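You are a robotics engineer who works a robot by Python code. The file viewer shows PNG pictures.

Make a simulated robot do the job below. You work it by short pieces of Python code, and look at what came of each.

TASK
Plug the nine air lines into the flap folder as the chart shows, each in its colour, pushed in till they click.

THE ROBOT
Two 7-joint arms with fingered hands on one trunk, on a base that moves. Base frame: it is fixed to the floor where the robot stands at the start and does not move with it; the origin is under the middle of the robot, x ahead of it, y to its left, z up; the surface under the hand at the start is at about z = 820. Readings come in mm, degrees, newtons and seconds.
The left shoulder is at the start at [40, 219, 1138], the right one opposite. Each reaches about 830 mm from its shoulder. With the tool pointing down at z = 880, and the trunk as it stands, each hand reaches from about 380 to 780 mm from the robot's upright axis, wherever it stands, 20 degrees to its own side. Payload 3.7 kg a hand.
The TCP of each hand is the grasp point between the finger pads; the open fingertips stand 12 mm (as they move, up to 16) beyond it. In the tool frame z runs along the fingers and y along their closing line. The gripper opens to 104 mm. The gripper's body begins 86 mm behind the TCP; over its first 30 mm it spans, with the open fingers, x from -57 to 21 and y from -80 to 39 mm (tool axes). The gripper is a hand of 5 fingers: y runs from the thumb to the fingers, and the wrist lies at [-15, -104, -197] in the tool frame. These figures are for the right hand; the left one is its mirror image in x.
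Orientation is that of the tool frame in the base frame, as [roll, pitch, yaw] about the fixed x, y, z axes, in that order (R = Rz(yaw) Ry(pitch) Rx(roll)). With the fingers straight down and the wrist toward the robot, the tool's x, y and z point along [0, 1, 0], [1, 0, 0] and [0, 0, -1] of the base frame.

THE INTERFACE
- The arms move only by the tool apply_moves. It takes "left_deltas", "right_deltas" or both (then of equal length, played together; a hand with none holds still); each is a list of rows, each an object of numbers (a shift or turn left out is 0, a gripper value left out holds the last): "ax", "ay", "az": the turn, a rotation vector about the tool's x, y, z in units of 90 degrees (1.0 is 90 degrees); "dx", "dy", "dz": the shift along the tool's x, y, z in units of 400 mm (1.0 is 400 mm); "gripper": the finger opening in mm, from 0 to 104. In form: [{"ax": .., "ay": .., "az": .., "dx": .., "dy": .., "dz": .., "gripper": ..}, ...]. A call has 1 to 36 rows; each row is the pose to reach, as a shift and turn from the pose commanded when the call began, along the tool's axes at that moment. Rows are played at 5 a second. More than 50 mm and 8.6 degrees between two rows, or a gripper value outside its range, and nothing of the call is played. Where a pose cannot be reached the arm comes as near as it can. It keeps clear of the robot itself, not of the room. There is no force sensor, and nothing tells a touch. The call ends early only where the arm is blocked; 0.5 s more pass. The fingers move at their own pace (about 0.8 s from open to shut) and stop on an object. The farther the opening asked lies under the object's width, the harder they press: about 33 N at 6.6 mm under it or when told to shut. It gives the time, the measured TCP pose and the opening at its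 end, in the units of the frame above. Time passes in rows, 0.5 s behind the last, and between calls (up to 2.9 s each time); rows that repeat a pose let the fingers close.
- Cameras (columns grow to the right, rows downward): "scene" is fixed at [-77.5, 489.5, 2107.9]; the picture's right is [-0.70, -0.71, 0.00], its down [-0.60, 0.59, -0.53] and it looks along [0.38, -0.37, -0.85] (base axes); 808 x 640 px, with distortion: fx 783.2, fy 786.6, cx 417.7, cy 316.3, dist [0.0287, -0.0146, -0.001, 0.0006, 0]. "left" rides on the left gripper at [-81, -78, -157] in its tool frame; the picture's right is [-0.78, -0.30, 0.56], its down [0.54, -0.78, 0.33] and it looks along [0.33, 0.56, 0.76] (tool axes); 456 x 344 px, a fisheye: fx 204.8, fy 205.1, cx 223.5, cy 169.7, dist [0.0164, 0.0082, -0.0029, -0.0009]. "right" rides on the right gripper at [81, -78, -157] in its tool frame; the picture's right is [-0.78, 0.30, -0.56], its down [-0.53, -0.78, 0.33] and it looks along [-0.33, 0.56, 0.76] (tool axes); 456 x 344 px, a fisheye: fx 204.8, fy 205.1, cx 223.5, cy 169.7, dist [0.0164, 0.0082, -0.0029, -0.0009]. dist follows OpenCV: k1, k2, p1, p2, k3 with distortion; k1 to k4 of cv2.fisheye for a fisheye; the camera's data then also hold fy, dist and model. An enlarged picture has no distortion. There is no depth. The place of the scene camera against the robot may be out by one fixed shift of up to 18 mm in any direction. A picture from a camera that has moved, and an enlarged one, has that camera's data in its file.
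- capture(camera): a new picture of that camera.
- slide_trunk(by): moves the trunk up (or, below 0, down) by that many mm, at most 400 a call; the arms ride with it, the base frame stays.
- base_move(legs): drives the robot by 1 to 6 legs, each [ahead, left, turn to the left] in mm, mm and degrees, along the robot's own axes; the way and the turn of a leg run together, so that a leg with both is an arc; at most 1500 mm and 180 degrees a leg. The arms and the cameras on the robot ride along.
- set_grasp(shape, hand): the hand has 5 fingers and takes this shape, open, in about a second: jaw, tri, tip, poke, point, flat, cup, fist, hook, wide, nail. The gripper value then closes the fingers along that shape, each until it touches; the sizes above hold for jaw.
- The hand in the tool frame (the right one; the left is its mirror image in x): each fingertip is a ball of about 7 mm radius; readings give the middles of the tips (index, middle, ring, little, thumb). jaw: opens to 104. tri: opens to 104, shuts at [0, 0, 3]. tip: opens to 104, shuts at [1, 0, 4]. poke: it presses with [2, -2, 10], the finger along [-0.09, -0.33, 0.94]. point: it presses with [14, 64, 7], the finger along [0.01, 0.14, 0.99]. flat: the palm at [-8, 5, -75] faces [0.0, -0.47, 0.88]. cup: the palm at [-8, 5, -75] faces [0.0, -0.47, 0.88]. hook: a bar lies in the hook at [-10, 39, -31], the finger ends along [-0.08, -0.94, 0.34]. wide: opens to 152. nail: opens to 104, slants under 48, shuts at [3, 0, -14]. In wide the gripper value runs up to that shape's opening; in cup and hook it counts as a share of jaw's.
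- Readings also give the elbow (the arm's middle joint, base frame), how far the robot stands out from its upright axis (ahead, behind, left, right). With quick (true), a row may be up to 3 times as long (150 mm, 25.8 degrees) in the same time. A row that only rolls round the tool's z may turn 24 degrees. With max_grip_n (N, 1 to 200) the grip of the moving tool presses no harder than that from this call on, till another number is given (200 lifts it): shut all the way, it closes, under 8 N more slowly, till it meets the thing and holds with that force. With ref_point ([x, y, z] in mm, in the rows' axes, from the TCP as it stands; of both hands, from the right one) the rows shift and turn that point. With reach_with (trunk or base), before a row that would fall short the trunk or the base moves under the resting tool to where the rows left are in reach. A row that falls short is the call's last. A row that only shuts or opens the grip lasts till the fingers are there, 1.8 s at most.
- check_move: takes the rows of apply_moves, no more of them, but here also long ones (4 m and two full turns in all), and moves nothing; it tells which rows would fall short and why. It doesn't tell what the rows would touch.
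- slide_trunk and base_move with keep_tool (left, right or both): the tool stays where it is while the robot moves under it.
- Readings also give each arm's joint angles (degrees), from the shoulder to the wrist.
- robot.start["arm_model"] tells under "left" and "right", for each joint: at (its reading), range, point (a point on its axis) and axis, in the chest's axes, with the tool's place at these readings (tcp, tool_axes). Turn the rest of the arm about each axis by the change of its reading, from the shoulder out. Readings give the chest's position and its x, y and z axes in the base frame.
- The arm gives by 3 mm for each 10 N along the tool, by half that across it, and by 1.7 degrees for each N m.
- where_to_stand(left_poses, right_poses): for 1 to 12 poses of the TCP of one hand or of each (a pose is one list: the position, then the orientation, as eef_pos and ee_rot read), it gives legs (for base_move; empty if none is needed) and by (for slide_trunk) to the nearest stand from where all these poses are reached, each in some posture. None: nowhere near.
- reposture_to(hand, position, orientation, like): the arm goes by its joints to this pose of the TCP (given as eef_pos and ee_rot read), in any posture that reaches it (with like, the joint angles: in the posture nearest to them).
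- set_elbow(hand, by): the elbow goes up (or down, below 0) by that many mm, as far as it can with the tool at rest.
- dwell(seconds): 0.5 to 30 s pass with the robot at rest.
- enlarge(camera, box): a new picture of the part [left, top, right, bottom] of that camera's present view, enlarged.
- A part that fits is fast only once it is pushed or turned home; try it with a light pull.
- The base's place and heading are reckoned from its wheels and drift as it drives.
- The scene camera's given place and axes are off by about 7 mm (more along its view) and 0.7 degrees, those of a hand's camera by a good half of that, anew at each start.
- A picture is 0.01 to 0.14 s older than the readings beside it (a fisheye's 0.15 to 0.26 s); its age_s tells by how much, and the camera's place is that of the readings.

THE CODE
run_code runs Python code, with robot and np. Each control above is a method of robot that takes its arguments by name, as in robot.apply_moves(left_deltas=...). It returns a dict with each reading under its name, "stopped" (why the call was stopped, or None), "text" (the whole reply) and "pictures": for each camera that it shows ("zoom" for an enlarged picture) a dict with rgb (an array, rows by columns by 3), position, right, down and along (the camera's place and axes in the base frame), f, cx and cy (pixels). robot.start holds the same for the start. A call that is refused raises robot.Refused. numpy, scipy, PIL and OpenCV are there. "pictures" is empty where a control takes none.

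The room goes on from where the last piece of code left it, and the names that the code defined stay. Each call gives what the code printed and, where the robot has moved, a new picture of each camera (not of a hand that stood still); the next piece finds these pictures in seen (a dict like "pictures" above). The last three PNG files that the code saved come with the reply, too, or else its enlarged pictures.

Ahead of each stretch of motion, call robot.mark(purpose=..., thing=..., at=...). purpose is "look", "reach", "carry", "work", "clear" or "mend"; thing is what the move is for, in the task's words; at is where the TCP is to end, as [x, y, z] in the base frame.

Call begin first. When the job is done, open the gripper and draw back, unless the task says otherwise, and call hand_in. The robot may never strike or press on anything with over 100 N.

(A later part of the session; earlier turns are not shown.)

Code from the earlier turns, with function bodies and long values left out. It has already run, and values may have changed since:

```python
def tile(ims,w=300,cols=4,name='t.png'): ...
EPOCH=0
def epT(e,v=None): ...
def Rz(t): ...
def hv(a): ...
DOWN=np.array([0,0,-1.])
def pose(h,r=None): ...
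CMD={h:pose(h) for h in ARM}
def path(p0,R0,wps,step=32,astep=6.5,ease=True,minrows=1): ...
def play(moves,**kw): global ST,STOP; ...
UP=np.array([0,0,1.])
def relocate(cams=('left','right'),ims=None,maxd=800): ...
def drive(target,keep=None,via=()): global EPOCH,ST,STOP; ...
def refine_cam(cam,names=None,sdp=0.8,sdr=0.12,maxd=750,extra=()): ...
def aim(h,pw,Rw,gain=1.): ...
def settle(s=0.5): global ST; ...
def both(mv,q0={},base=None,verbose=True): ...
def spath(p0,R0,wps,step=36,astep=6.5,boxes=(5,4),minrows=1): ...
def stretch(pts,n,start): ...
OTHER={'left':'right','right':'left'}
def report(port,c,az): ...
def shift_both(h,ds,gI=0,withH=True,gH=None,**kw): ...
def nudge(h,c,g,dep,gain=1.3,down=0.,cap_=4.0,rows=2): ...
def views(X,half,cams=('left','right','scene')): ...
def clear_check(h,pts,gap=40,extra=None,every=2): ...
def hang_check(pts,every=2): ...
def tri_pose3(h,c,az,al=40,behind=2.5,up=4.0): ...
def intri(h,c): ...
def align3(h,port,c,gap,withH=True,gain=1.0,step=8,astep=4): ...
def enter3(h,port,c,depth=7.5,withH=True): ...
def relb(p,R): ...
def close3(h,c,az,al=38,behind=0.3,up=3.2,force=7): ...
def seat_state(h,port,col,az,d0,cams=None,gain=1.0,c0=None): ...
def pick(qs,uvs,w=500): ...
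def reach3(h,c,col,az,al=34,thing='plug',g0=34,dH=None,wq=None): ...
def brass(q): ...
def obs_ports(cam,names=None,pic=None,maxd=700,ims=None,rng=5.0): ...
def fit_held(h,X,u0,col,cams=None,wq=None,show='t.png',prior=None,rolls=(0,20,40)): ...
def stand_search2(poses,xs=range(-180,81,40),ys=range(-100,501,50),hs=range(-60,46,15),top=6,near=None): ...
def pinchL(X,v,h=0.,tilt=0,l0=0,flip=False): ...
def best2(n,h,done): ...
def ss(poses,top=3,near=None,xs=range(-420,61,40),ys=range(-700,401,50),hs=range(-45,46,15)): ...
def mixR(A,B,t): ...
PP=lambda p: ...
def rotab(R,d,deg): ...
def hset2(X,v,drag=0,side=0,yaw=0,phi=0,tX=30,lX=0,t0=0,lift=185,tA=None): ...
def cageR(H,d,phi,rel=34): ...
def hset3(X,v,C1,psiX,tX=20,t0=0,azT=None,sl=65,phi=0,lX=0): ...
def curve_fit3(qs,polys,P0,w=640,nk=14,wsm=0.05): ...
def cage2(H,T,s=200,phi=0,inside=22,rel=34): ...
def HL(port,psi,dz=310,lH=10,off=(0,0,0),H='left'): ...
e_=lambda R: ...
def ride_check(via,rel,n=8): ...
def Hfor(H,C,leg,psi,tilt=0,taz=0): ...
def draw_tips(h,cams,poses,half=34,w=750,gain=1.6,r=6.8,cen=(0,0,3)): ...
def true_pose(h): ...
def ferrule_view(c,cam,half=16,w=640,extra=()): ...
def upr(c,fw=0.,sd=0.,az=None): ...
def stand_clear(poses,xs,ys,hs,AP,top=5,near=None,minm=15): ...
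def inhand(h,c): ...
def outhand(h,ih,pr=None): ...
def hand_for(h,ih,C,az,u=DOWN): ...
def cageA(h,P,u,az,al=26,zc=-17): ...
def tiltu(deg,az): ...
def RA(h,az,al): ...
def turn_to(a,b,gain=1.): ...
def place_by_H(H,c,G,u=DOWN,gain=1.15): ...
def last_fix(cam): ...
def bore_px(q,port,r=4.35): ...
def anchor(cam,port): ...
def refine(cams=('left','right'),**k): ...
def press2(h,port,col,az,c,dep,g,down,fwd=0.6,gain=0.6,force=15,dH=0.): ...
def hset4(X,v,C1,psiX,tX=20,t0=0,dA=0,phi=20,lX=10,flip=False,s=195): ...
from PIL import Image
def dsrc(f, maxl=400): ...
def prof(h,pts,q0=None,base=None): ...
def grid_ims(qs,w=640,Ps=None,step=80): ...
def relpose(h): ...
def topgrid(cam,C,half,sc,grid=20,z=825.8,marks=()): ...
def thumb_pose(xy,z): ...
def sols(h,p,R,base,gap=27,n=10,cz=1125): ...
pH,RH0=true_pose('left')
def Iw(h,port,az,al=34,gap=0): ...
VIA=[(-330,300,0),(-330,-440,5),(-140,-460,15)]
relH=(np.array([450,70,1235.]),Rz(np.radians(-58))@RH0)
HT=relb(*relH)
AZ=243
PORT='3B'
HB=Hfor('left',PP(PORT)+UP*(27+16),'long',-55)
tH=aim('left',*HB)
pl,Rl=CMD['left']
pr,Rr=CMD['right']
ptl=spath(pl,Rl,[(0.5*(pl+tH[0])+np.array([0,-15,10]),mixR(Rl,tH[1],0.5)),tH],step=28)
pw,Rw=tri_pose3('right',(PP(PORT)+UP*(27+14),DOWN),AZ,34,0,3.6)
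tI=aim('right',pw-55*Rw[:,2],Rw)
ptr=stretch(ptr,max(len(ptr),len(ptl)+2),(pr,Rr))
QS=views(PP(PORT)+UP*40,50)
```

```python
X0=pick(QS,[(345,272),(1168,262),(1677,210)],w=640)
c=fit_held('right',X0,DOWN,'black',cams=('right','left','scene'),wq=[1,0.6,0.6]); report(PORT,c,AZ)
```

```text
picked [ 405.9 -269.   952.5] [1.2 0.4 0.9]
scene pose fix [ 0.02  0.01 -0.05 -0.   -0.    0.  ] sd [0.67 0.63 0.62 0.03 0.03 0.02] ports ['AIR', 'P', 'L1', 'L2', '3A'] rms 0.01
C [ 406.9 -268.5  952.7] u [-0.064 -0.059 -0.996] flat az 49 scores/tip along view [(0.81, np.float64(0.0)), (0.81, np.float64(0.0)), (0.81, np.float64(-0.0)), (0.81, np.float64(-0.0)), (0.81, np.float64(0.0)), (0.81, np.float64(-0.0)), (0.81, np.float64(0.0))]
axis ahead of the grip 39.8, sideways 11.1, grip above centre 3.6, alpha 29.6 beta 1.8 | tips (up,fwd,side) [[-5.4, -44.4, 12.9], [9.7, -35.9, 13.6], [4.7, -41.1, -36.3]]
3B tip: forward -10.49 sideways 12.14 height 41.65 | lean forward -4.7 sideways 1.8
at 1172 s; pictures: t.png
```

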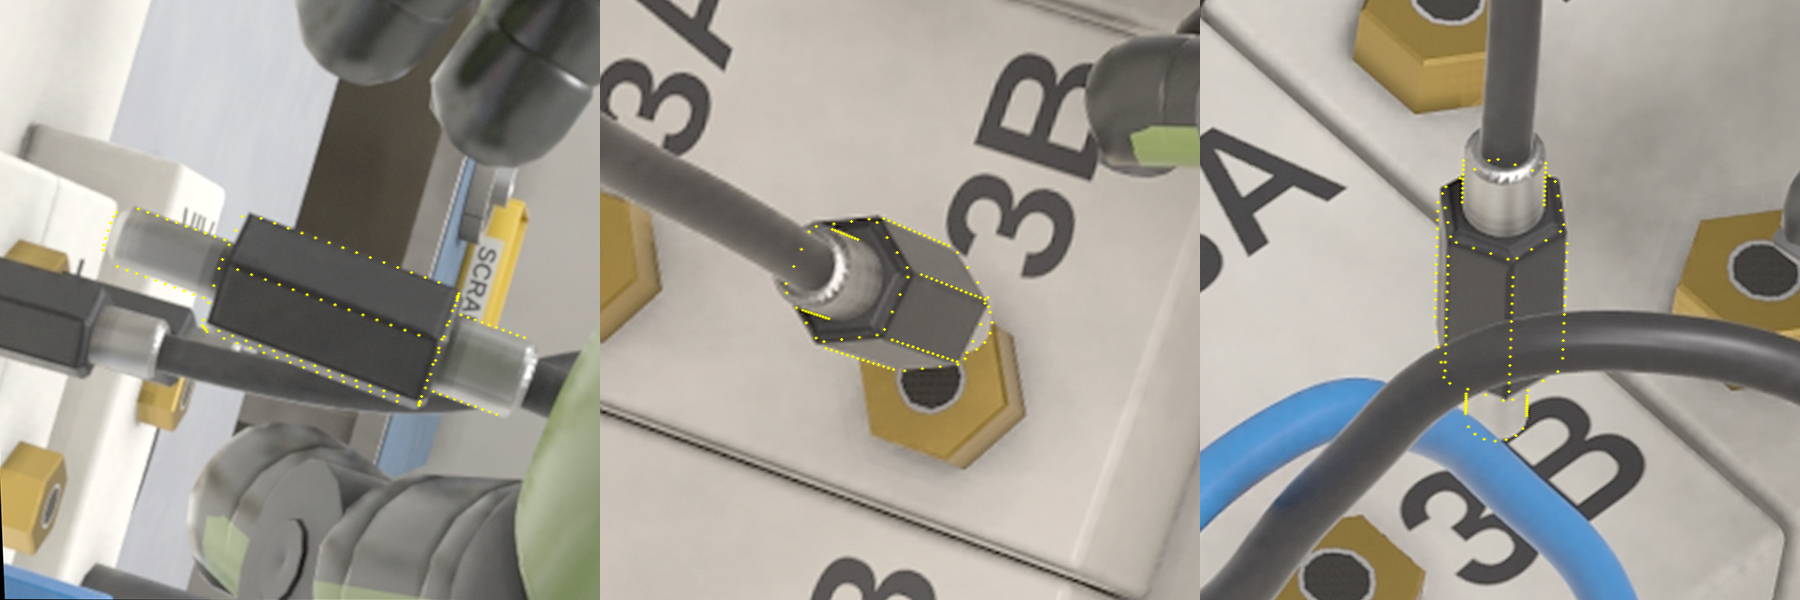

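```python
AZ=250
dH=PP(PORT)+UP*11-(c[0]+27*c[1]); print(dH)
c=reach3('right',c,'black',AZ,al=34,thing='plug for 3B',dH=dH,cams=('right','left','scene'),wq=[1,0.6,0.6]); report(PORT,c,AZ)
```

```text
[ 15.57577607   3.83658261 -30.65197731]
t 1174.7 stopped None
right [ 413.4 -257.5  926. ] err [-1.2 -1.6  0.6] [-0.  -0.2  0.2] gap 28.1 tips [8.0, 21.4, 3.8] [-0.6, -21.8, 3.2] q [78, 17, -79, 51, 137, -68, -142] elbow [251.8, -640.2, 1069.6] cz 1125.5
left [ 410.8 -255.9 1177.3] err [ 0.4 -0.4  0. ] [-0.2 -0.5 -0.3] gap 0.1 tips [-2.0, 2.2, 2.9] [3.3, -0.2, 1.0] q [105, 18, -67, 50, 109, -80, -32] elbow [95.4, -70.8, 1210.6] cz 1125.5
right pose fix [-1.56  3.21  1.52 -0.04 -0.15  0.02] sd [0.16 0.16 0.15 0.03 0.04 0.03] ports ['3A', '3B', '4A', '4B', 'N1', '2B', 'M1', 'L1'] rms 0.12
left pose fix [-0.25 -0.73  0.35 -0.08 -0.01 -0.01] sd [0.54 0.55 0.19 0.07 0.07 0.02] ports ['P', 'N1', 'N2', '2B', '3A', '2A', '1A'] rms 0.06
C [ 422.8 -265.   923.7] u [-0.067 -0.047 -0.997] flat az 43 scores/tip along view [(0.7, np.float64(0.0)), (0.7, np.float64(-0.0)), (0.7, np.float64(-0.0)), (0.7, np.float64(-0.0)), (0.7, np.float64(-0.1)), (0.7, np.float64(-0.0)), (0.7, np.float64(-0.0))]
axis ahead of the grip -2.4, sideways -1.6, grip above centre 1.1, alpha 34.2 beta 0.3 | tips (up,fwd,side) [[-5.9, -2.7, 23.3], [7.9, 7.2, 22.5], [1.8, 1.7, -19.9]]
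3B tip: forward 0.04 sideways -0.26 height 12.71 | lean forward -3.9 sideways 2.7
at 1175 s; pictures: scene, right, left, t.png
```

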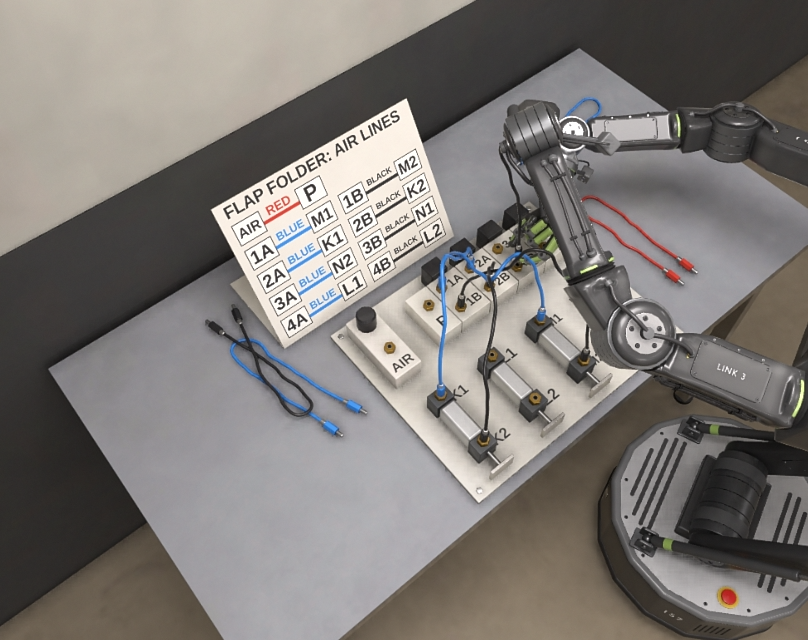

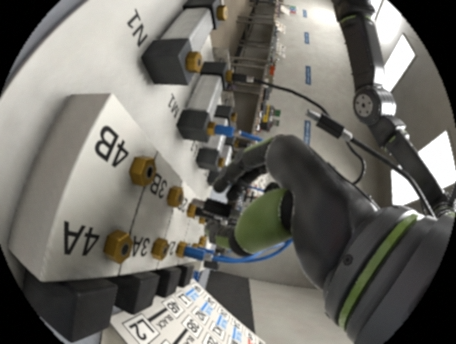

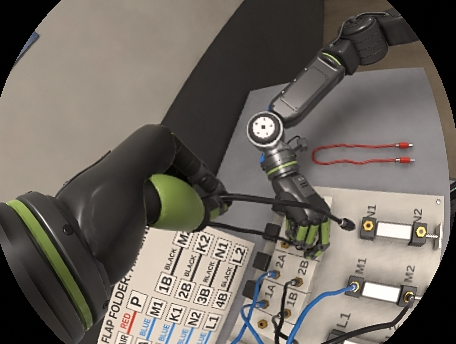

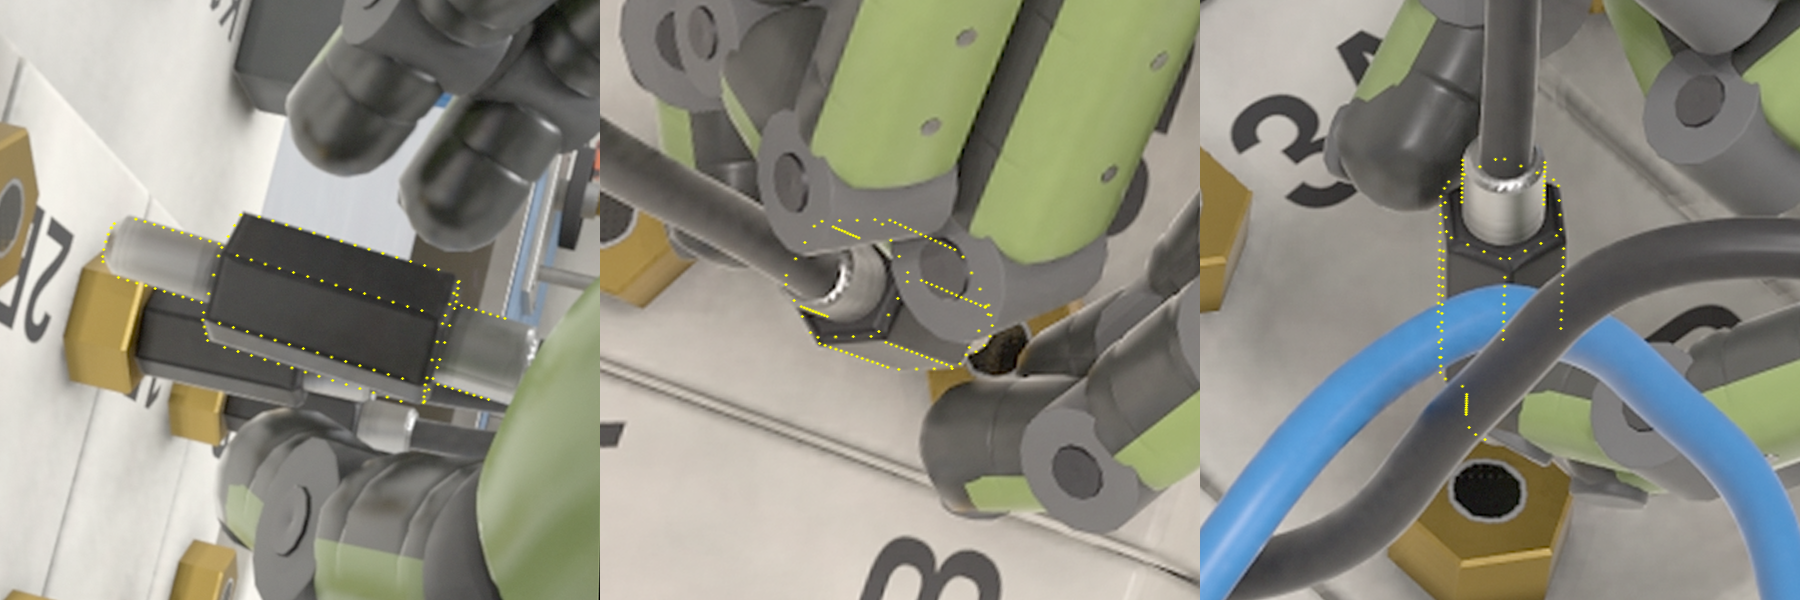

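```python
close3('right',c,AZ,al=34,behind=0.0,up=4.0)
c=fit_held('right',c[0],c[1],'black',cams=('right','left','scene'),wq=[1,0.5,0.5]); report(PORT,c,AZ)
```

```text
last shift [ 0.9 -2.7  3. ]
t 1177.2 stopped None
right [ 414.5 -259.5  927.7] err [-0.9 -0.9 -0.7] [ 0.  -0.2  0. ] gap 7.7 tips [10.1, 8.2, 4.0] [0.4, -14.8, 3.1] q [79, 17, -79, 51, 137, -68, -142] elbow [250.4, -643.5, 1069.0] cz 1125.5
right pose fix [-2.38  3.98  1.49 -0.03 -0.03 -0.01] sd [0.16 0.16 0.16 0.03 0.04 0.03] ports ['3A', '3B', '4A', '4B', 'N1', '2B', 'M1', 'L1'] rms 0.13
left pose fix [-0.18 -0.77  0.43 -0.07  0.   -0.01] sd [0.53 0.55 0.19 0.07 0.07 0.02] ports ['P', '3A', 'N1', 'N2', '2B', '2A', '1A'] rms 0.07
C [ 425.4 -264.8  923.2] u [-0.063  0.019 -0.998] flat az 51 scores/tip along view [(0.74, np.float64(0.0)), (0.74, np.float64(0.0)), (0.74, np.float64(-0.0)), (0.74, np.float64(0.1)), (0.74, np.float64(0.0)), (0.65, np.float64(0.4)), (0.64, np.float64(0.1))]
axis ahead of the grip 0.5, sideways -2.2, grip above centre 4.3, alpha 37.8 beta 1.4 | tips (up,fwd,side) [[-4.1, -7.2, 10.5], [10.1, 4.5, 12.1], [3.9, -2.3, -11.0]]
3B tip: forward 2.81 sideways -2.12 height 12.12 | lean forward -0.2 sideways 3.8
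at 1178 s; pictures: scene, right, t.png
```

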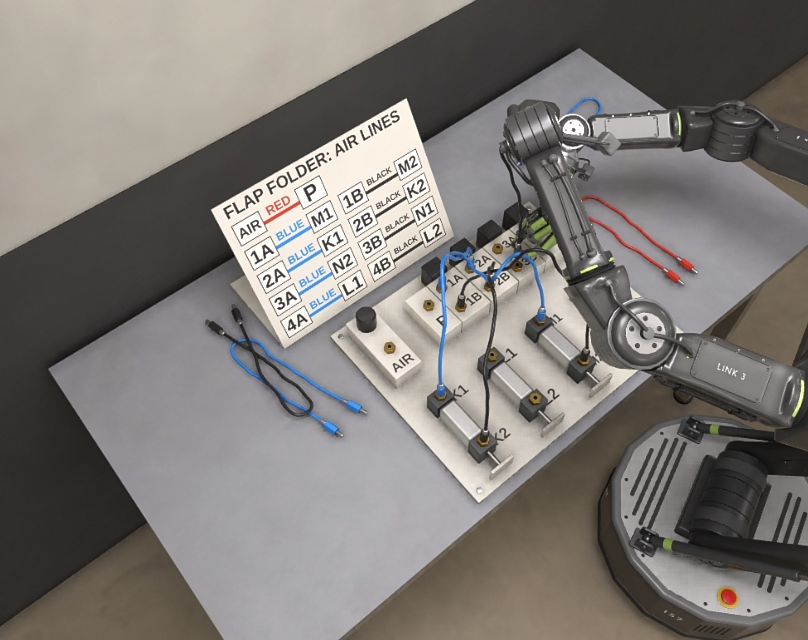

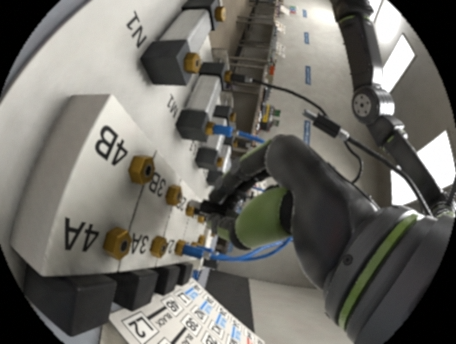

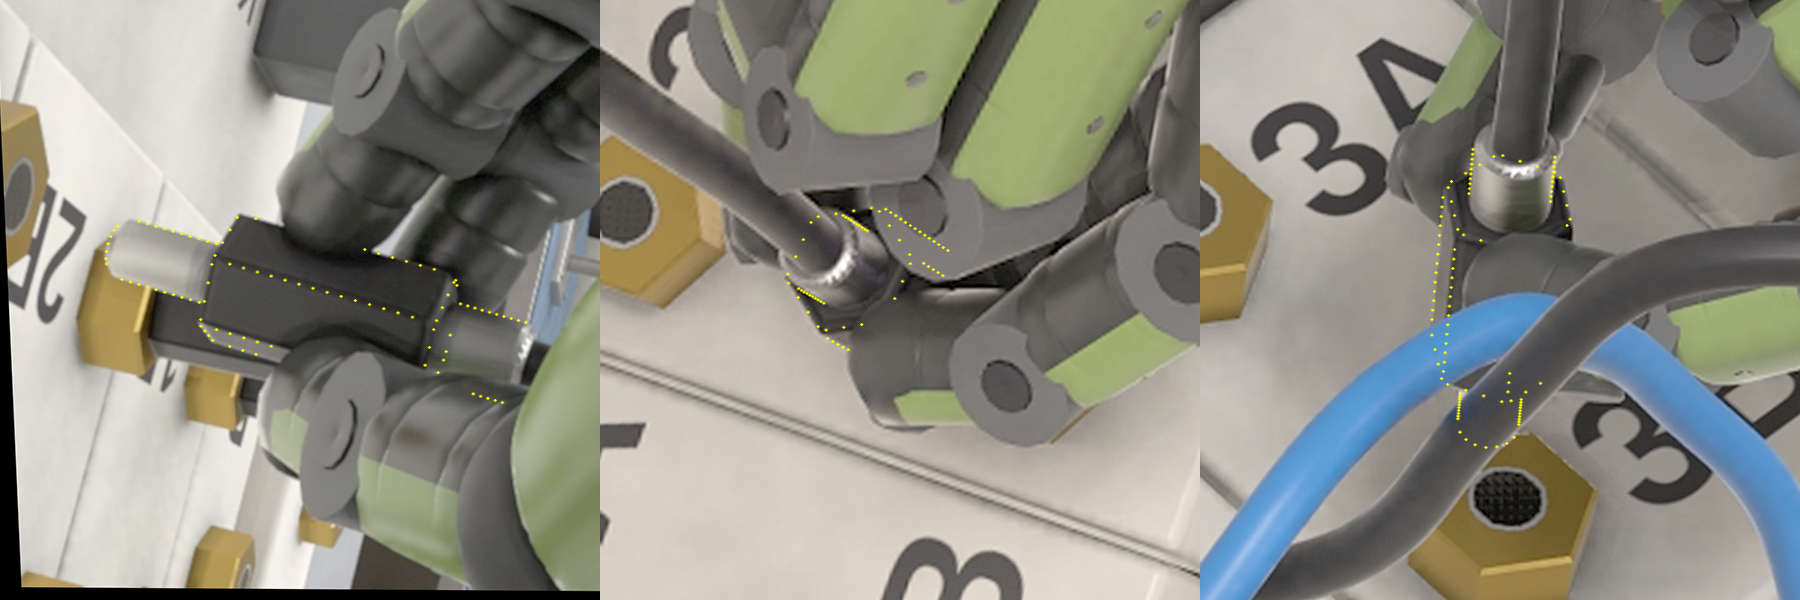

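```python
mv,cn=align3('right',PORT,c,3.0)
robot.mark(purpose='carry',thing='plug into 3B',at=[float(x) for x in mv['right'][0][-1][0]])
play(mv); settle(0.5)
c=fit_held('right',cn[0],cn[1],'black',cams=('right','left','scene'),wq=[1,0.5,0.5]); report(PORT,c,AZ)
```

```text
t 1178.6 stopped None
right [ 409.  -258.8  920.1] err [-1.3  1.   1. ] [ 0.1 -0.1  0.2] gap 5.5 tips [8.5, 7.5, 3.8] [1.2, -13.5, 3.3] q [78, 19, -80, 56, 134, -64, -142] elbow [257.0, -652.3, 1067.9] cz 1125.5
left [ 403.5 -256.1 1169.8] err [-0.8  0.3  1.5] [-0.1 -0.5 -0.1] gap 0.1 tips [-2.0, 2.2, 2.9] [3.3, -0.2, 1.0] q [103, 20, -67, 55, 109, -79, -30] elbow [87.1, -59.5, 1202.1] cz 1125.5
right pose fix [-2.34  3.31  1.52  0.02 -0.07 -0.16] sd [0.17 0.14 0.16 0.03 0.04 0.04] ports ['3A', '3B', '4A', '4B', 'N1', '2B', 'M1', 'P'] rms 0.21
left pose fix [-0.59 -1.14  0.3  -0.07 -0.02  0.09] sd [0.54 0.58 0.2  0.07 0.07 0.02] ports ['P', '3A', 'N1', 'N2', '2B', '1B', '2A'] rms 0.13
C [ 421.1 -265.5  914.9] u [-0.009  0.034 -0.999] flat az 51 scores/tip along view [(0.75, np.float64(0.0)), (0.75, np.float64(-0.1)), (0.75, np.float64(-0.0)), (0.75, np.float64(0.0)), (0.75, np.float64(0.0)), (0.75, np.float64(-0.0)), (0.75, np.float64(0.0))]
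axis ahead of the grip 0.7, sideways -2.1, grip above centre 4.2, alpha 39.5 beta 2.5 | tips (up,fwd,side) [[-2.8, -6.8, 9.6], [10.2, 3.4, 11.4], [4.1, -2.5, -11.1]]
3B tip: forward 1.59 sideways 0.42 height 3.78 | lean forward 1.6 sideways 1.1
at 1179 s; pictures: scene, right, left, t.png
```

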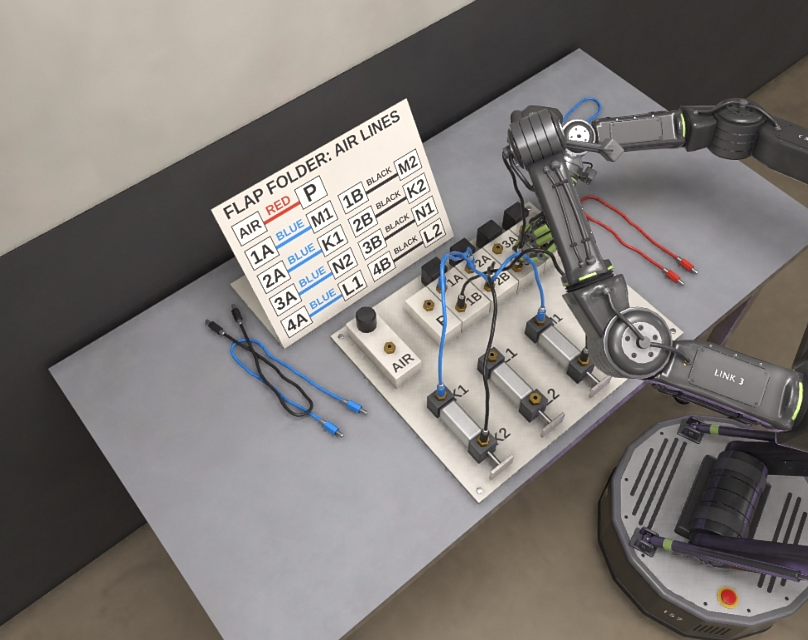

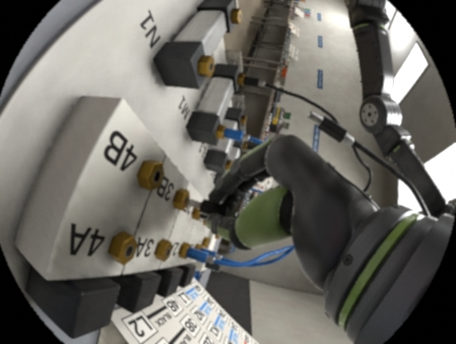

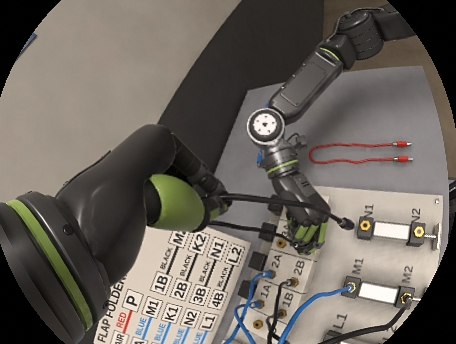

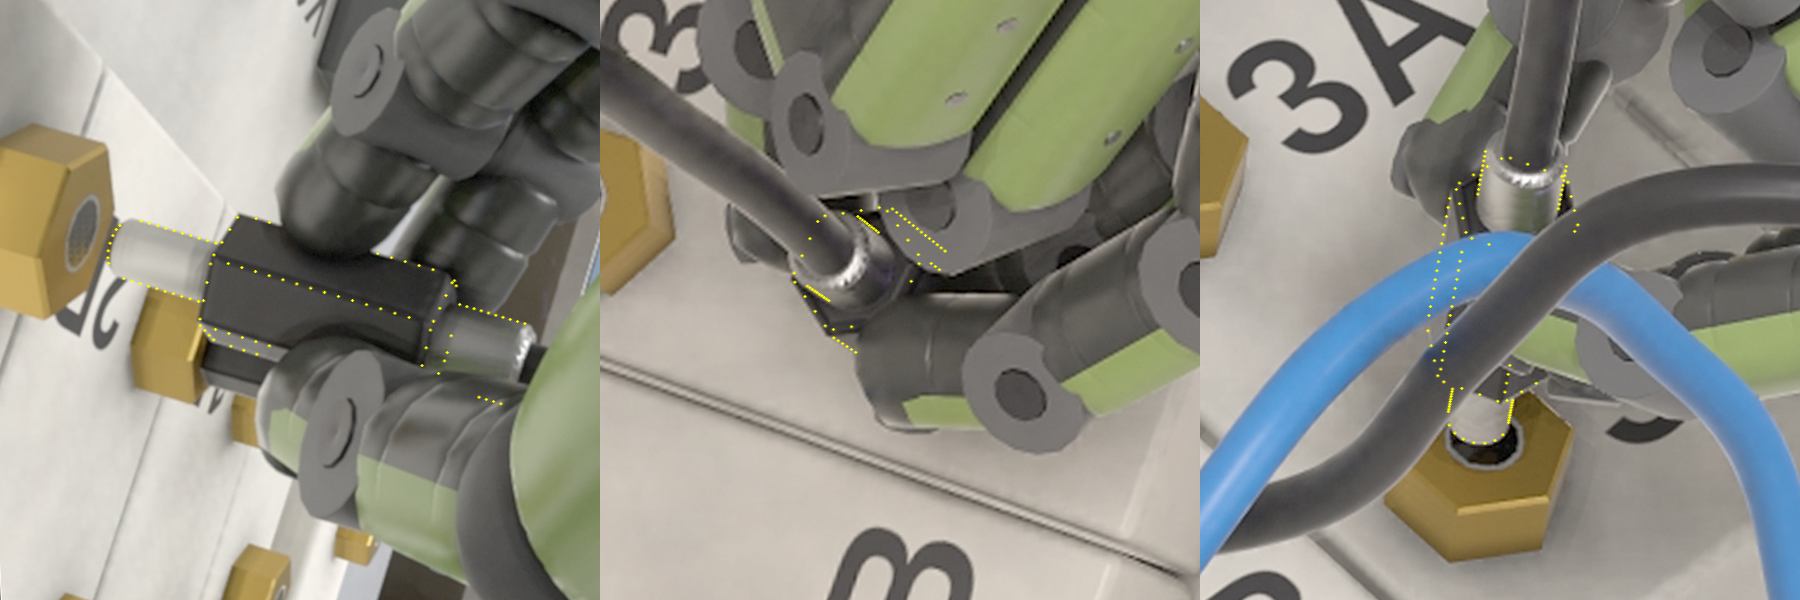

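```python
dsrc(shift_both); dsrc(nudge)
BE=pose('right')[0]-CMD['right'][0]
enter3('right',PORT,c,depth=6.0); settle(0.5)
c,dep,g,ims=seat_state('right',PORT,'black',AZ,6,cams=('right','left','scene')); tile(ims,w=600,cols=3); print('lag',(pose('right')[0]-CMD['right'][0]-BE).round(1)); intri('right',c);
```

```text
shift_both (h, ds, gI=0, withH=True, gH=None, **kw)
  epT EPOCH ()/1 unpack_sequenc ->('Re', '_'); OTHER h [] ->('H', 'h'); ds get_iter d swap l0 swap get_iter for_iter ->d; CMD h [] 0 [] Re .T d @ + CMD h [] 1 [] t2 list_append jump_backward end_for swap ->d; gI t2 m1 ->mv;
  withH to_bool pop_jump_if_fa ds get_iter d swap l0 swap get_iter for_iter ->d; CMD H [] 0 [] Re .T d @ + CMD H [] 1 [] t2 list_append jump_backward end_for swap ->d; gH t2 ('mv', 'H') store_subscr
  play mv t1 m0 kw dict_merge ()/1 RET
  swap
  swap ->d; reraise
  swap
  swap ->d; reraise
nudge (h, c, g, dep, gain=1.3, down=0.0, cap_=4.0, rows=2)
  epT EPOCH ()/1 unpack_sequenc ->('Re', '_'); np .r_ c 1 [] None 2 binary_slice 0 t2 [] g 2 [] dep 0.55 * + * gain * ->lat; np .linalg .norm lat ()/1 ->('n', 'lat'); min 1 cap_ max n 1e-06 ()/2 / ()/2 *= ->lat; CMD h [] unpack_sequenc ->('pc', 'Rc');
  range rows ()/1 get_iter i swap l0 swap get_iter for_iter ->('i', 'pc'); Re .T lat min i 1 + max rows 1 - 1 ()/2 / 1 ()/2 * @ + UP down * i 1 + * rows / - Rc t2 list_append jump_backward end_for ->pts; ->i;
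  print 'nudge' lat .round 1 ()/1 'down' round down 1 ()/2 ()/4 pts RET
  swap
  swap ->i; reraise
t 1180.7 stopped None
right [ 409.5 -260.4  912.6] err [-0.4  0.   3.2] [ 0.2 -0.1  0.2] gap 5.5 tips [8.5, 7.5, 3.8] [-0.3, -13.7, 2.9] q [77, 19, -80, 56, 134, -64, -142] elbow [252.0, -651.8, 1060.9] cz 1126.5
left [ 403.9 -256.7 1159. ] err [0.1 0.3 0.5] [-0.1 -0.4 -0.4] gap 0.1 tips [-2.0, 2.2, 2.9] [3.3, -0.2, 1.0] q [102, 20, -67, 57, 108, -78, -30] elbow [90.2, -58.9, 1196.9] cz 1126.5
right pose fix [-1.4   2.98  1.75  0.02 -0.05  0.11] sd [0.21 0.17 0.18 0.05 0.04 0.05] ports ['3A', '4A', '4B', 'N1', '3B', '2B', 'M1'] rms 0.16
left pose fix [ 0.16 -1.64 -0.47 -0.13 -0.01  0.02] sd [0.51 0.61 0.2  0.08 0.07 0.02] ports ['P', '3A', 'N1', 'N2', '2B', '1B', '2A'] rms 0.14
3B depth 4.0 lean fwd -0.6 side -0.4 flat az 52 score 0.72 | grip fwd -0.4 side 2.3 up 26.7 | t 1181.3 alt [(0.72, -1), (0.71, -1), (0.71, -1)]
lag [ 0.7 -0.7  2.1]
axis ahead of the grip 0.7, sideways -2.3, grip above centre 3.6, alpha 37.1 beta 1.0 | tips (up,fwd,side) [[-3.4, -6.5, 10.0], [10.0, 3.1, 11.4], [4.5, -1.9, -11.1]]
at 1181 s; pictures: scene, right, left, t.png
```

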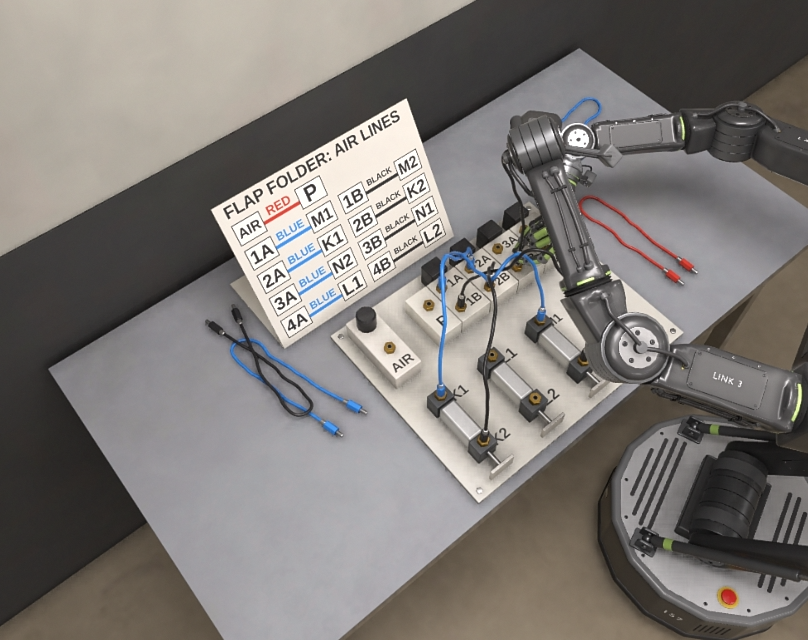

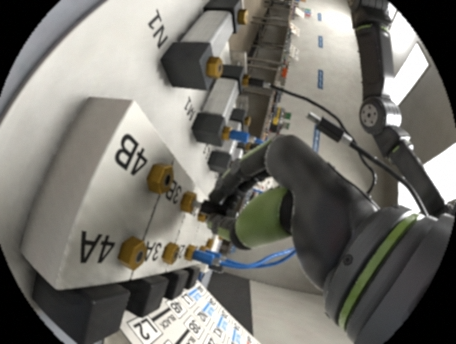

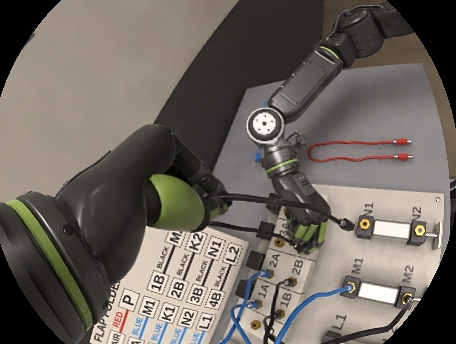

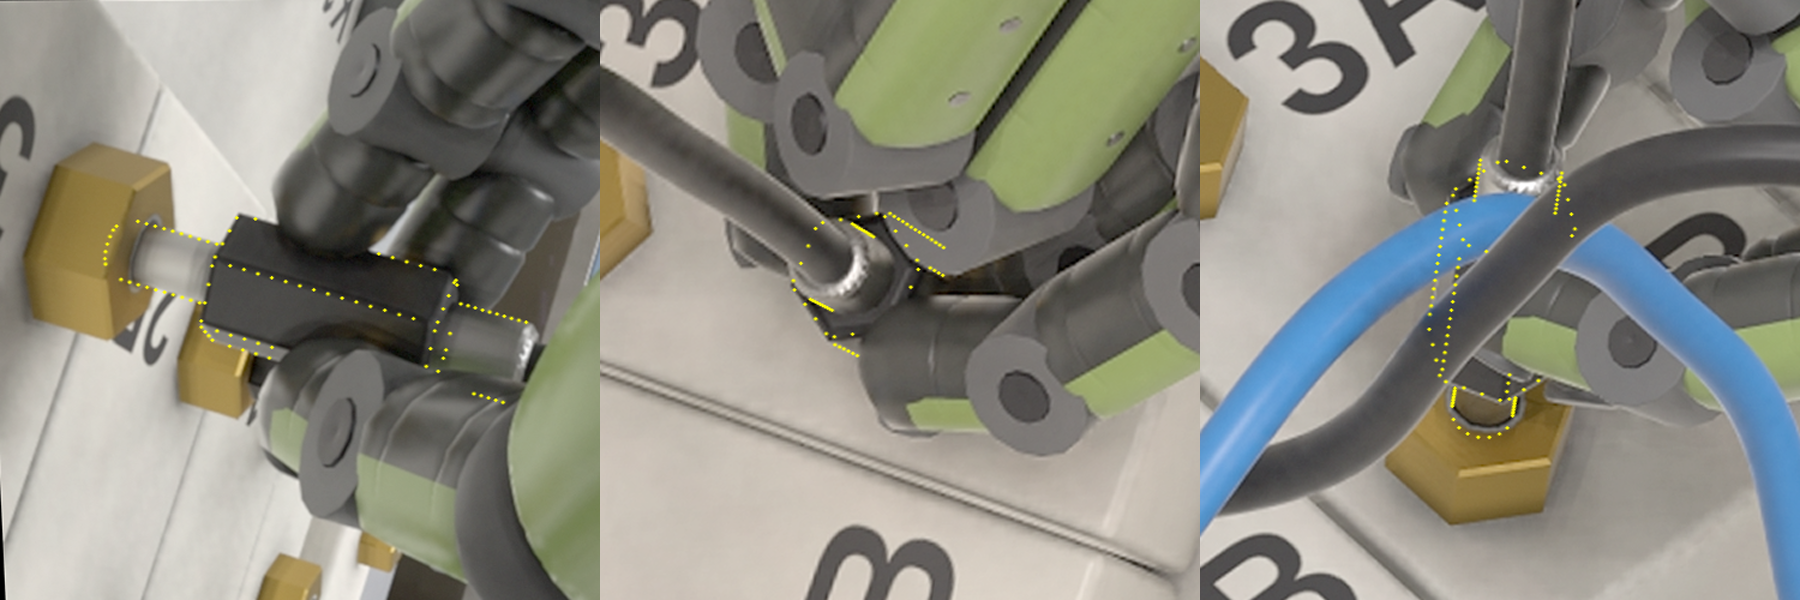

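```python
dsrc(press2)
def press3(h,port,col,az,c,dep,g,down,fwd=0.6,gain=0.6,force=15,dH=0.0,cams=None,d0=None):
    rows=max(2,int(np.ceil(abs(down)/3))+1); pts=nudge(h,c,g,dep,gain,down,rows=rows); Re,_=epT(EPOCH)
    pts=[(p+Re.T@(-hv(az))*fwd*(i+1)/len(pts),R) for i,(p,R) in enumerate(pts)]
    robot.mark(purpose='work',thing='press the plug home in '+port,at=pts[-1][0].tolist())
    mv={h:(pts,0)}
    if dH:
        Hh=OTHER[h]; mv[Hh]=([(CMD[Hh][0]-UP*dH*(i+1)/len(pts),CMD[Hh][1]) for i in range(len(pts))],None)
    play(mv,**({'max_grip_n':force} if force else {})); settle(0.5)
    c,dep,g,ims=seat_state(h,port,col,az,d0 or min(dep+max(down,0)*0.45,13.5),cams=cams); tile(ims,w=600,cols=3)
    print('lag',(pose(h)[0]-CMD[h][0]-BE).round(1)); intri(h,c); return c,dep,g
```

```text
press2 (h, port, col, az, c, dep, g, down, fwd=0.6, gain=0.6, force=15, dH=0.0)
  max 2 int np .ceil abs down ()/1 3 / ()/1 ()/1 1 + ()/2 ->rows; nudge ('h', 'c') ('g', 'dep') ('gain', 'down') rows ('rows',) ()/7 ->pts; epT EPOCH ()/1 unpack_sequenc ->('Re', '_');
  enumerate pts ()/1 get_iter i p R swap l0 swap get_iter for_iter unpack_sequenc ->i; unpack_sequenc ->p; ->R; p Re .T hv az ()/1 neg @ fwd * i 1 + * len pts ()/1 / + R t2 list_append jump_backward end_for ->pts; ->p; ->i; ->R; OTHER h [] ->Hh;
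  robot .mark 'work' 'press the plug home in ' port + pts -1 [] 0 [] .tolist ()/0 ('purpose', 'thing', 'at') ()/3
  dH to_bool pop_jump_if_fa play Hh CMD Hh [] 0 [] UP dH * - CMD Hh [] 1 [] t2 l1 None t2 m1 ()/1
  play ('h', 'pts') 0 t2 m1 force ('max_grip_n',) ()/2 refine ()/0
  seat_state ('h', 'port') ('col', 'az') min dep max down 0 ()/2 0.4 * + 13.5 ()/2 ()/5 unpack_sequenc ->('c', 'dep'); ->g; ->ims; tile ims 500 2 ()/3 print 'lag' pose h ()/1 0 [] CMD h [] 0 [] - BE - .round 1 ()/1 ()/2 intri ('h', 'c') ()/2 ('c', 'dep') g t3 RET
  swap
  swap ->R; ->p; ->i; reraise
at 1181 s; pictures: none, as the robot has not moved
```

```python
c,dep,g=press3('right',PORT,'black',AZ,c,dep,g,8.0,dH=14,cams=('right','left','scene'),d0=8.7)
```

```text
nudge [ 0.  -0.2  0. ] down 8.0
t 1182.5 stopped None
right [ 409.8 -260.9  906. ] err [-0.3 -0.8  4.6] [ 0.3 -0.2  0.1] gap 4.8 tips [8.7, 7.1, 3.6] [0.3, -13.6, 2.9] q [77, 18, -80, 56, 134, -64, -143] elbow [251.6, -648.9, 1058.1] cz 1125.1
left [ 402.9 -257.8 1146.2] err [-0.9 -0.8  1.7] [-0.1 -0.4 -0.2] gap 0.1 tips [-3.2, 1.2, 4.7] [2.7, -2.2, 1.9] q [100, 21, -67, 59, 108, -77, -29] elbow [90.1, -53.9, 1188.4] cz 1125.1
right pose fix [-2.84  3.58  1.77 -0.   -0.1   0.05] sd [0.14 0.18 0.13 0.03 0.05 0.03] ports ['4A', '4B', 'N1', '3B', 'M1', 'L2', 'K2'] rms 0.24
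left pose fix [ 0.02 -0.11 -0.86  0.02 -0.03 -0.06] sd [0.5  0.48 0.19 0.06 0.07 0.02] ports ['P', '3A', 'N1', 'N2', '2B', '1B', '2A'] rms 0.11
3B depth 11.7 lean fwd -0.0 side 5.0 flat az 54 score 0.61 | grip fwd -3.2 side -1.9 up 19.3 | t 1183.0 alt [(0.61, 0), (0.61, 0), (0.61, 0)]
lag [ 0.8 -1.8  3.5]
axis ahead of the grip 3.3, sideways -0.7, grip above centre 4.1, alpha 37.5 beta 6.3 | tips (up,fwd,side) [[-3.6, -9.4, 7.3], [9.5, 0.5, 10.4], [5.7, -4.9, -12.5]]
at 1185 s; pictures: scene, right, left, t.png
```

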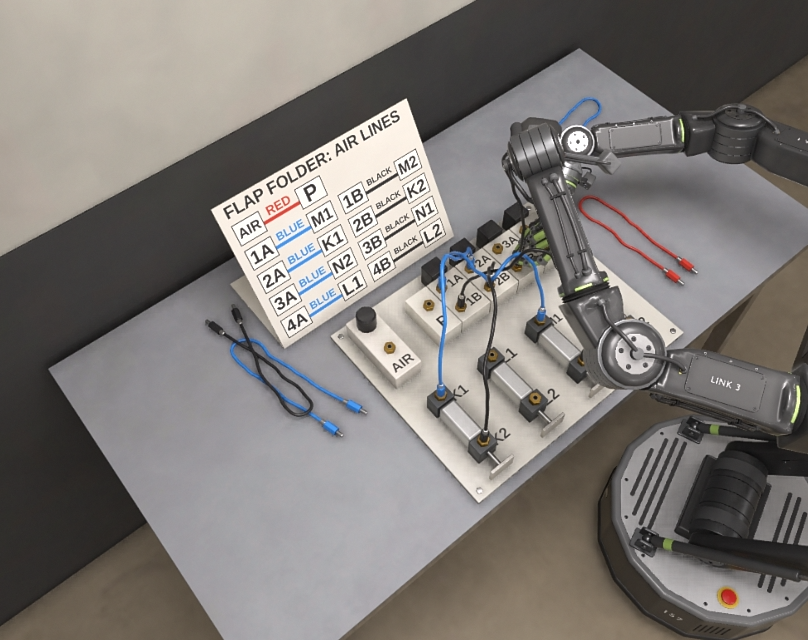

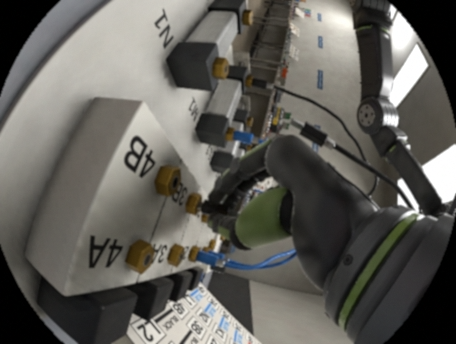

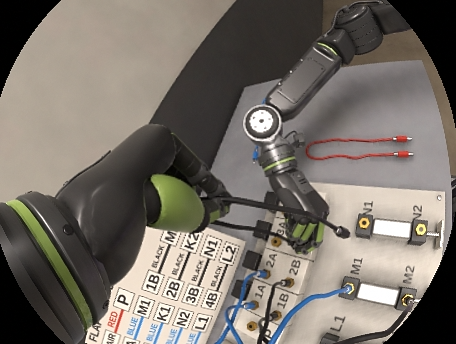

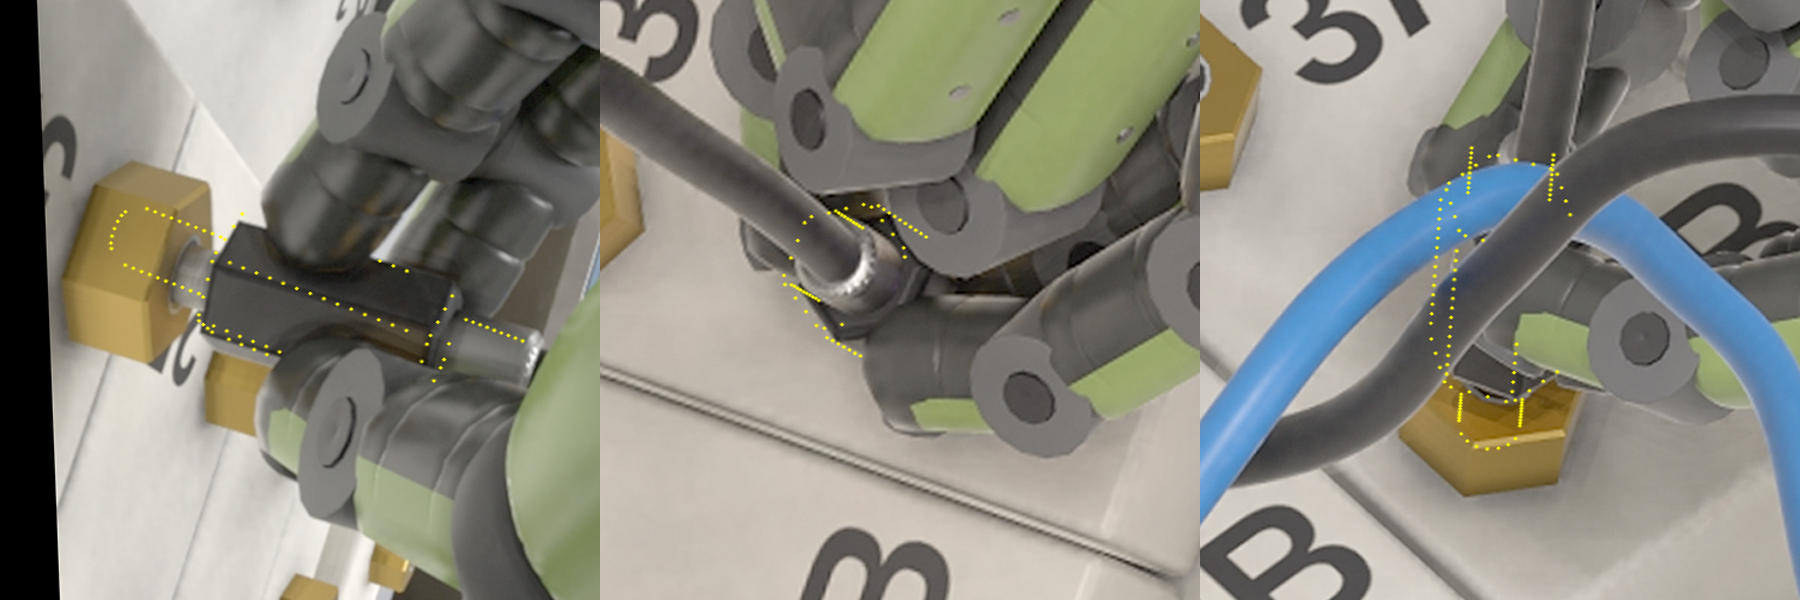

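```python
ALLOW={}
def refine(cams=('left','right'),**k):
    for cm in cams:
        kk=dict(k)
        if cm in ALLOW and 'names' not in kk: kk['names']=ALLOW[cm]
        refine_cam(cm,**kk)
dsrc(obs_ports)
ALLOW={'right':['3A','4A','4B','N1','N2'],'left':['P','3A','4A','4B','N1','N2','L1','L2']}
c,dep,g,ims=seat_state('right',PORT,'black',AZ,8.7,cams=('right','left','scene')); tile(ims,w=600,cols=3); intri('right',c);
```

```text
obs_ports (cam, names=None, pic=None, maxd=700, ims=None, rng=5.0)
  pic copy to_bool pop_jump_if_tr cap cam ()/1 ->pic; _obs_holes ('cam', 'names') ('pic', 'maxd') ims ()/5 ->('out', 'out'); get_iter o swap s0 swap get_iter for_iter ->('o', 'o'); 'port' [] set_add jump_backward end_for ->got; ->o; cp ('pic', 'cam') ()/2 'position' [] ->cpos;
  sorted names copy to_bool pop_jump_if_tr PB get_iter n swap l0 swap get_iter for_iter ->('n', 'n'); got contains_op pop_jump_if_tr jump_backward n list_append jump_backward end_for swap ->n; cpos t1 <code> make_function set_function_a ('key',) ()/2 ->rest;
  0 ->k;
  rest get_iter for_iter ->n;
  portpos n BOARD ()/2 ->X; cpos X - ->d;
  cam 'scene' bool(==) pop_jump_if_tr np .linalg .norm d ()/1 min maxd 600 ()/2 bool(>) pop_jump_if_tr d 2 [] 8 bool(<) pop_jump_if_tr k max 7 len got ()/1 - 3 ()/2 bool(>=) pop_jump_if_fa jump_backward
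  zoomw ('cam', 'X') 25 pic ()/4 unpack_sequenc ->('p', 'q');
  p pop_jump_if_no jump_backward
  np .linalg .norm proj ('q', 'X') q 'right' [] + ()/2 proj ('q', 'X') ()/2 - ()/1 ->ppm; np .zeros 2 ()/1 ->o;
  rng 0.5 0.8 t3 (0.8, 0.1, 0.35) t2 get_iter for_iter unpack_sequenc ->r_; ->st; ->sg;
  np .arange r_ neg r_ 1e-06 + st ()/3 ppm * ->t; np .stack np .meshgrid t t ()/2 -1 ()/2 .reshape -1 2 ()/2 o + ->G; hex_score ('q', 'X') HEXP G round max sg ppm * 1 ()/2 1 ()/2 ()/5 ->s; G s .argmax ()/0 [] ->o; jump_backward
  end_for
  np .array np .arange 12 ()/1 np .pi * 6 / get_iter a swap l0 swap get_iter for_iter ->a; np .cos a ()/1 np .sin a ()/1 l2 list_append jump_backward end_for swap ->a; ()/1 0.8 * ppm * ->ring; s .max ()/0 hex_score ('q', 'X') HEXP o ring + round max 0.35 ppm * 1 ()/2 1 ()/2 ()/5 .max ()/0 - ->drop;
  s .max ()/0 0.36 bool(>) pop_jump_if_tr jump_backward drop 0.1 bool(>) pop_jump_if_tr jump_backward out .append dict ('n', 'cam') strip p ()/1 proj ('q', 'X') ()/2 0 [] o + STOP EPOCH round s .max ()/0 2 ()/2 round drop 2 ()/2 t2 ('port', 'cam', 'p', 'uv', 't', 'ep', 'hex') ()/7 ()/1 k 1 += ->k; jump_backward
  end_for
  out RET
  swap
  swap ->o; reraise
  swap
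  swap ->n; reraise
  swap
  swap ->a; reraise
right pose fix [-2.69  3.45  1.5   0.08 -0.04  0.06] sd [0.3  0.26 0.31 0.13 0.06 0.1 ] ports ['4A', '4B', 'N1'] rms 0.05
left pose fix [ 0.16 -0.07 -0.89  0.01 -0.01 -0.06] sd [0.53 0.49 0.22 0.07 0.07 0.02] ports ['P', '3A', 'N1', 'N2'] rms 0.02
scene pose fix [ 0.02  0.   -0.05 -0.   -0.    0.  ] sd [0.67 0.63 0.62 0.03 0.03 0.02] ports ['AIR', 'P', 'L1', 'L2', '3A'] rms 0.01
3B depth 9.2 lean fwd 0.4 side -0.4 flat az 54 score 0.67 | grip fwd -0.9 side 2.0 up 21.1 | t 1183.0 alt [(0.67, 0), (0.67, 0), (0.67, 0)]
axis ahead of the grip 0.8, sideways -1.8, grip above centre 3.3, alpha 37.8 beta 0.9 | tips (up,fwd,side) [[-3.8, -6.9, 9.1], [9.6, 3.1, 10.9], [3.6, -2.3, -11.5]]
at 1185 s; pictures: t.png
```

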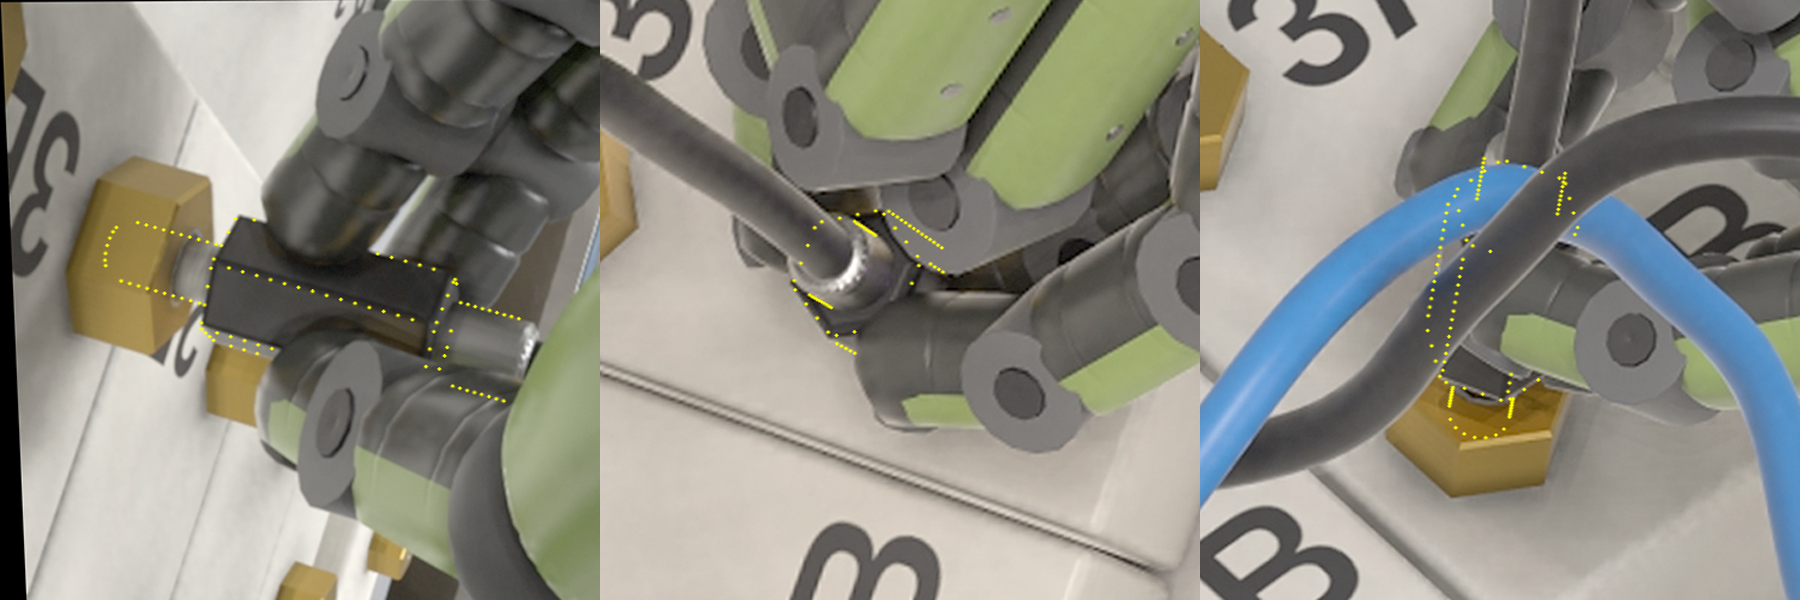

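```python
c,dep,g=press3('right',PORT,'black',AZ,c,dep,g,9.8,fwd=0.7,force=23,dH=5,cams=('right','left','scene'),d0=13.5)
```

```text
nudge [0.2 0.1 0. ] down 9.8
t 1186.7 stopped None
right [ 409.1 -260.9  900.4] err [-1.4 -1.5  8.8] [ 0.4 -0.2  0.1] gap 3.1 tips [8.3, 6.5, 3.0] [0.3, -13.6, 2.9] q [76, 18, -79, 55, 133, -64, -144] elbow [247.5, -645.4, 1055.2] cz 1124.6
left [ 403.3 -258.6 1139.7] err [-0.5 -1.6  0.2] [-0.1 -0.4 -0.3] gap 0.1 tips [-3.2, 0.4, 2.6] [3.9, -0.7, 0.8] q [100, 22, -67, 60, 108, -76, -29] elbow [88.0, -51.5, 1184.9] cz 1124.6
right pose fix [-2.33  3.12  2.05  0.09 -0.04  0.01] sd [0.29 0.26 0.31 0.13 0.06 0.1 ] ports ['4A', '4B', 'N1'] rms 0.06
left pose fix [-0.5  -0.41 -1.01 -0.01  0.1  -0.07] sd [0.56 0.5  0.22 0.07 0.08 0.02] ports ['P', '3A', 'N1', 'N2'] rms 0.03
scene pose fix [ 0.02  0.01 -0.06 -0.   -0.    0.  ] sd [0.67 0.63 0.62 0.03 0.03 0.02] ports ['AIR', 'P', 'L1', 'L2', '3A'] rms 0.02
3B depth 14.8 lean fwd -0.2 side -0.1 flat az 54 score 0.66 | grip fwd -1.2 side 1.9 up 14.8 | t 1187.3 alt [(0.66, 0), (0.66, 0), (0.66, 0)]
lag [-0.4 -2.4  7.8]
axis ahead of the grip 1.3, sideways -1.8, grip above centre 2.6, alpha 37.0 beta 1.3 | tips (up,fwd,side) [[-3.9, -7.5, 8.5], [8.7, 4.7, 11.1], [3.1, -2.8, -11.4]]
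at 1187 s; pictures: scene, right, left, t.png
```

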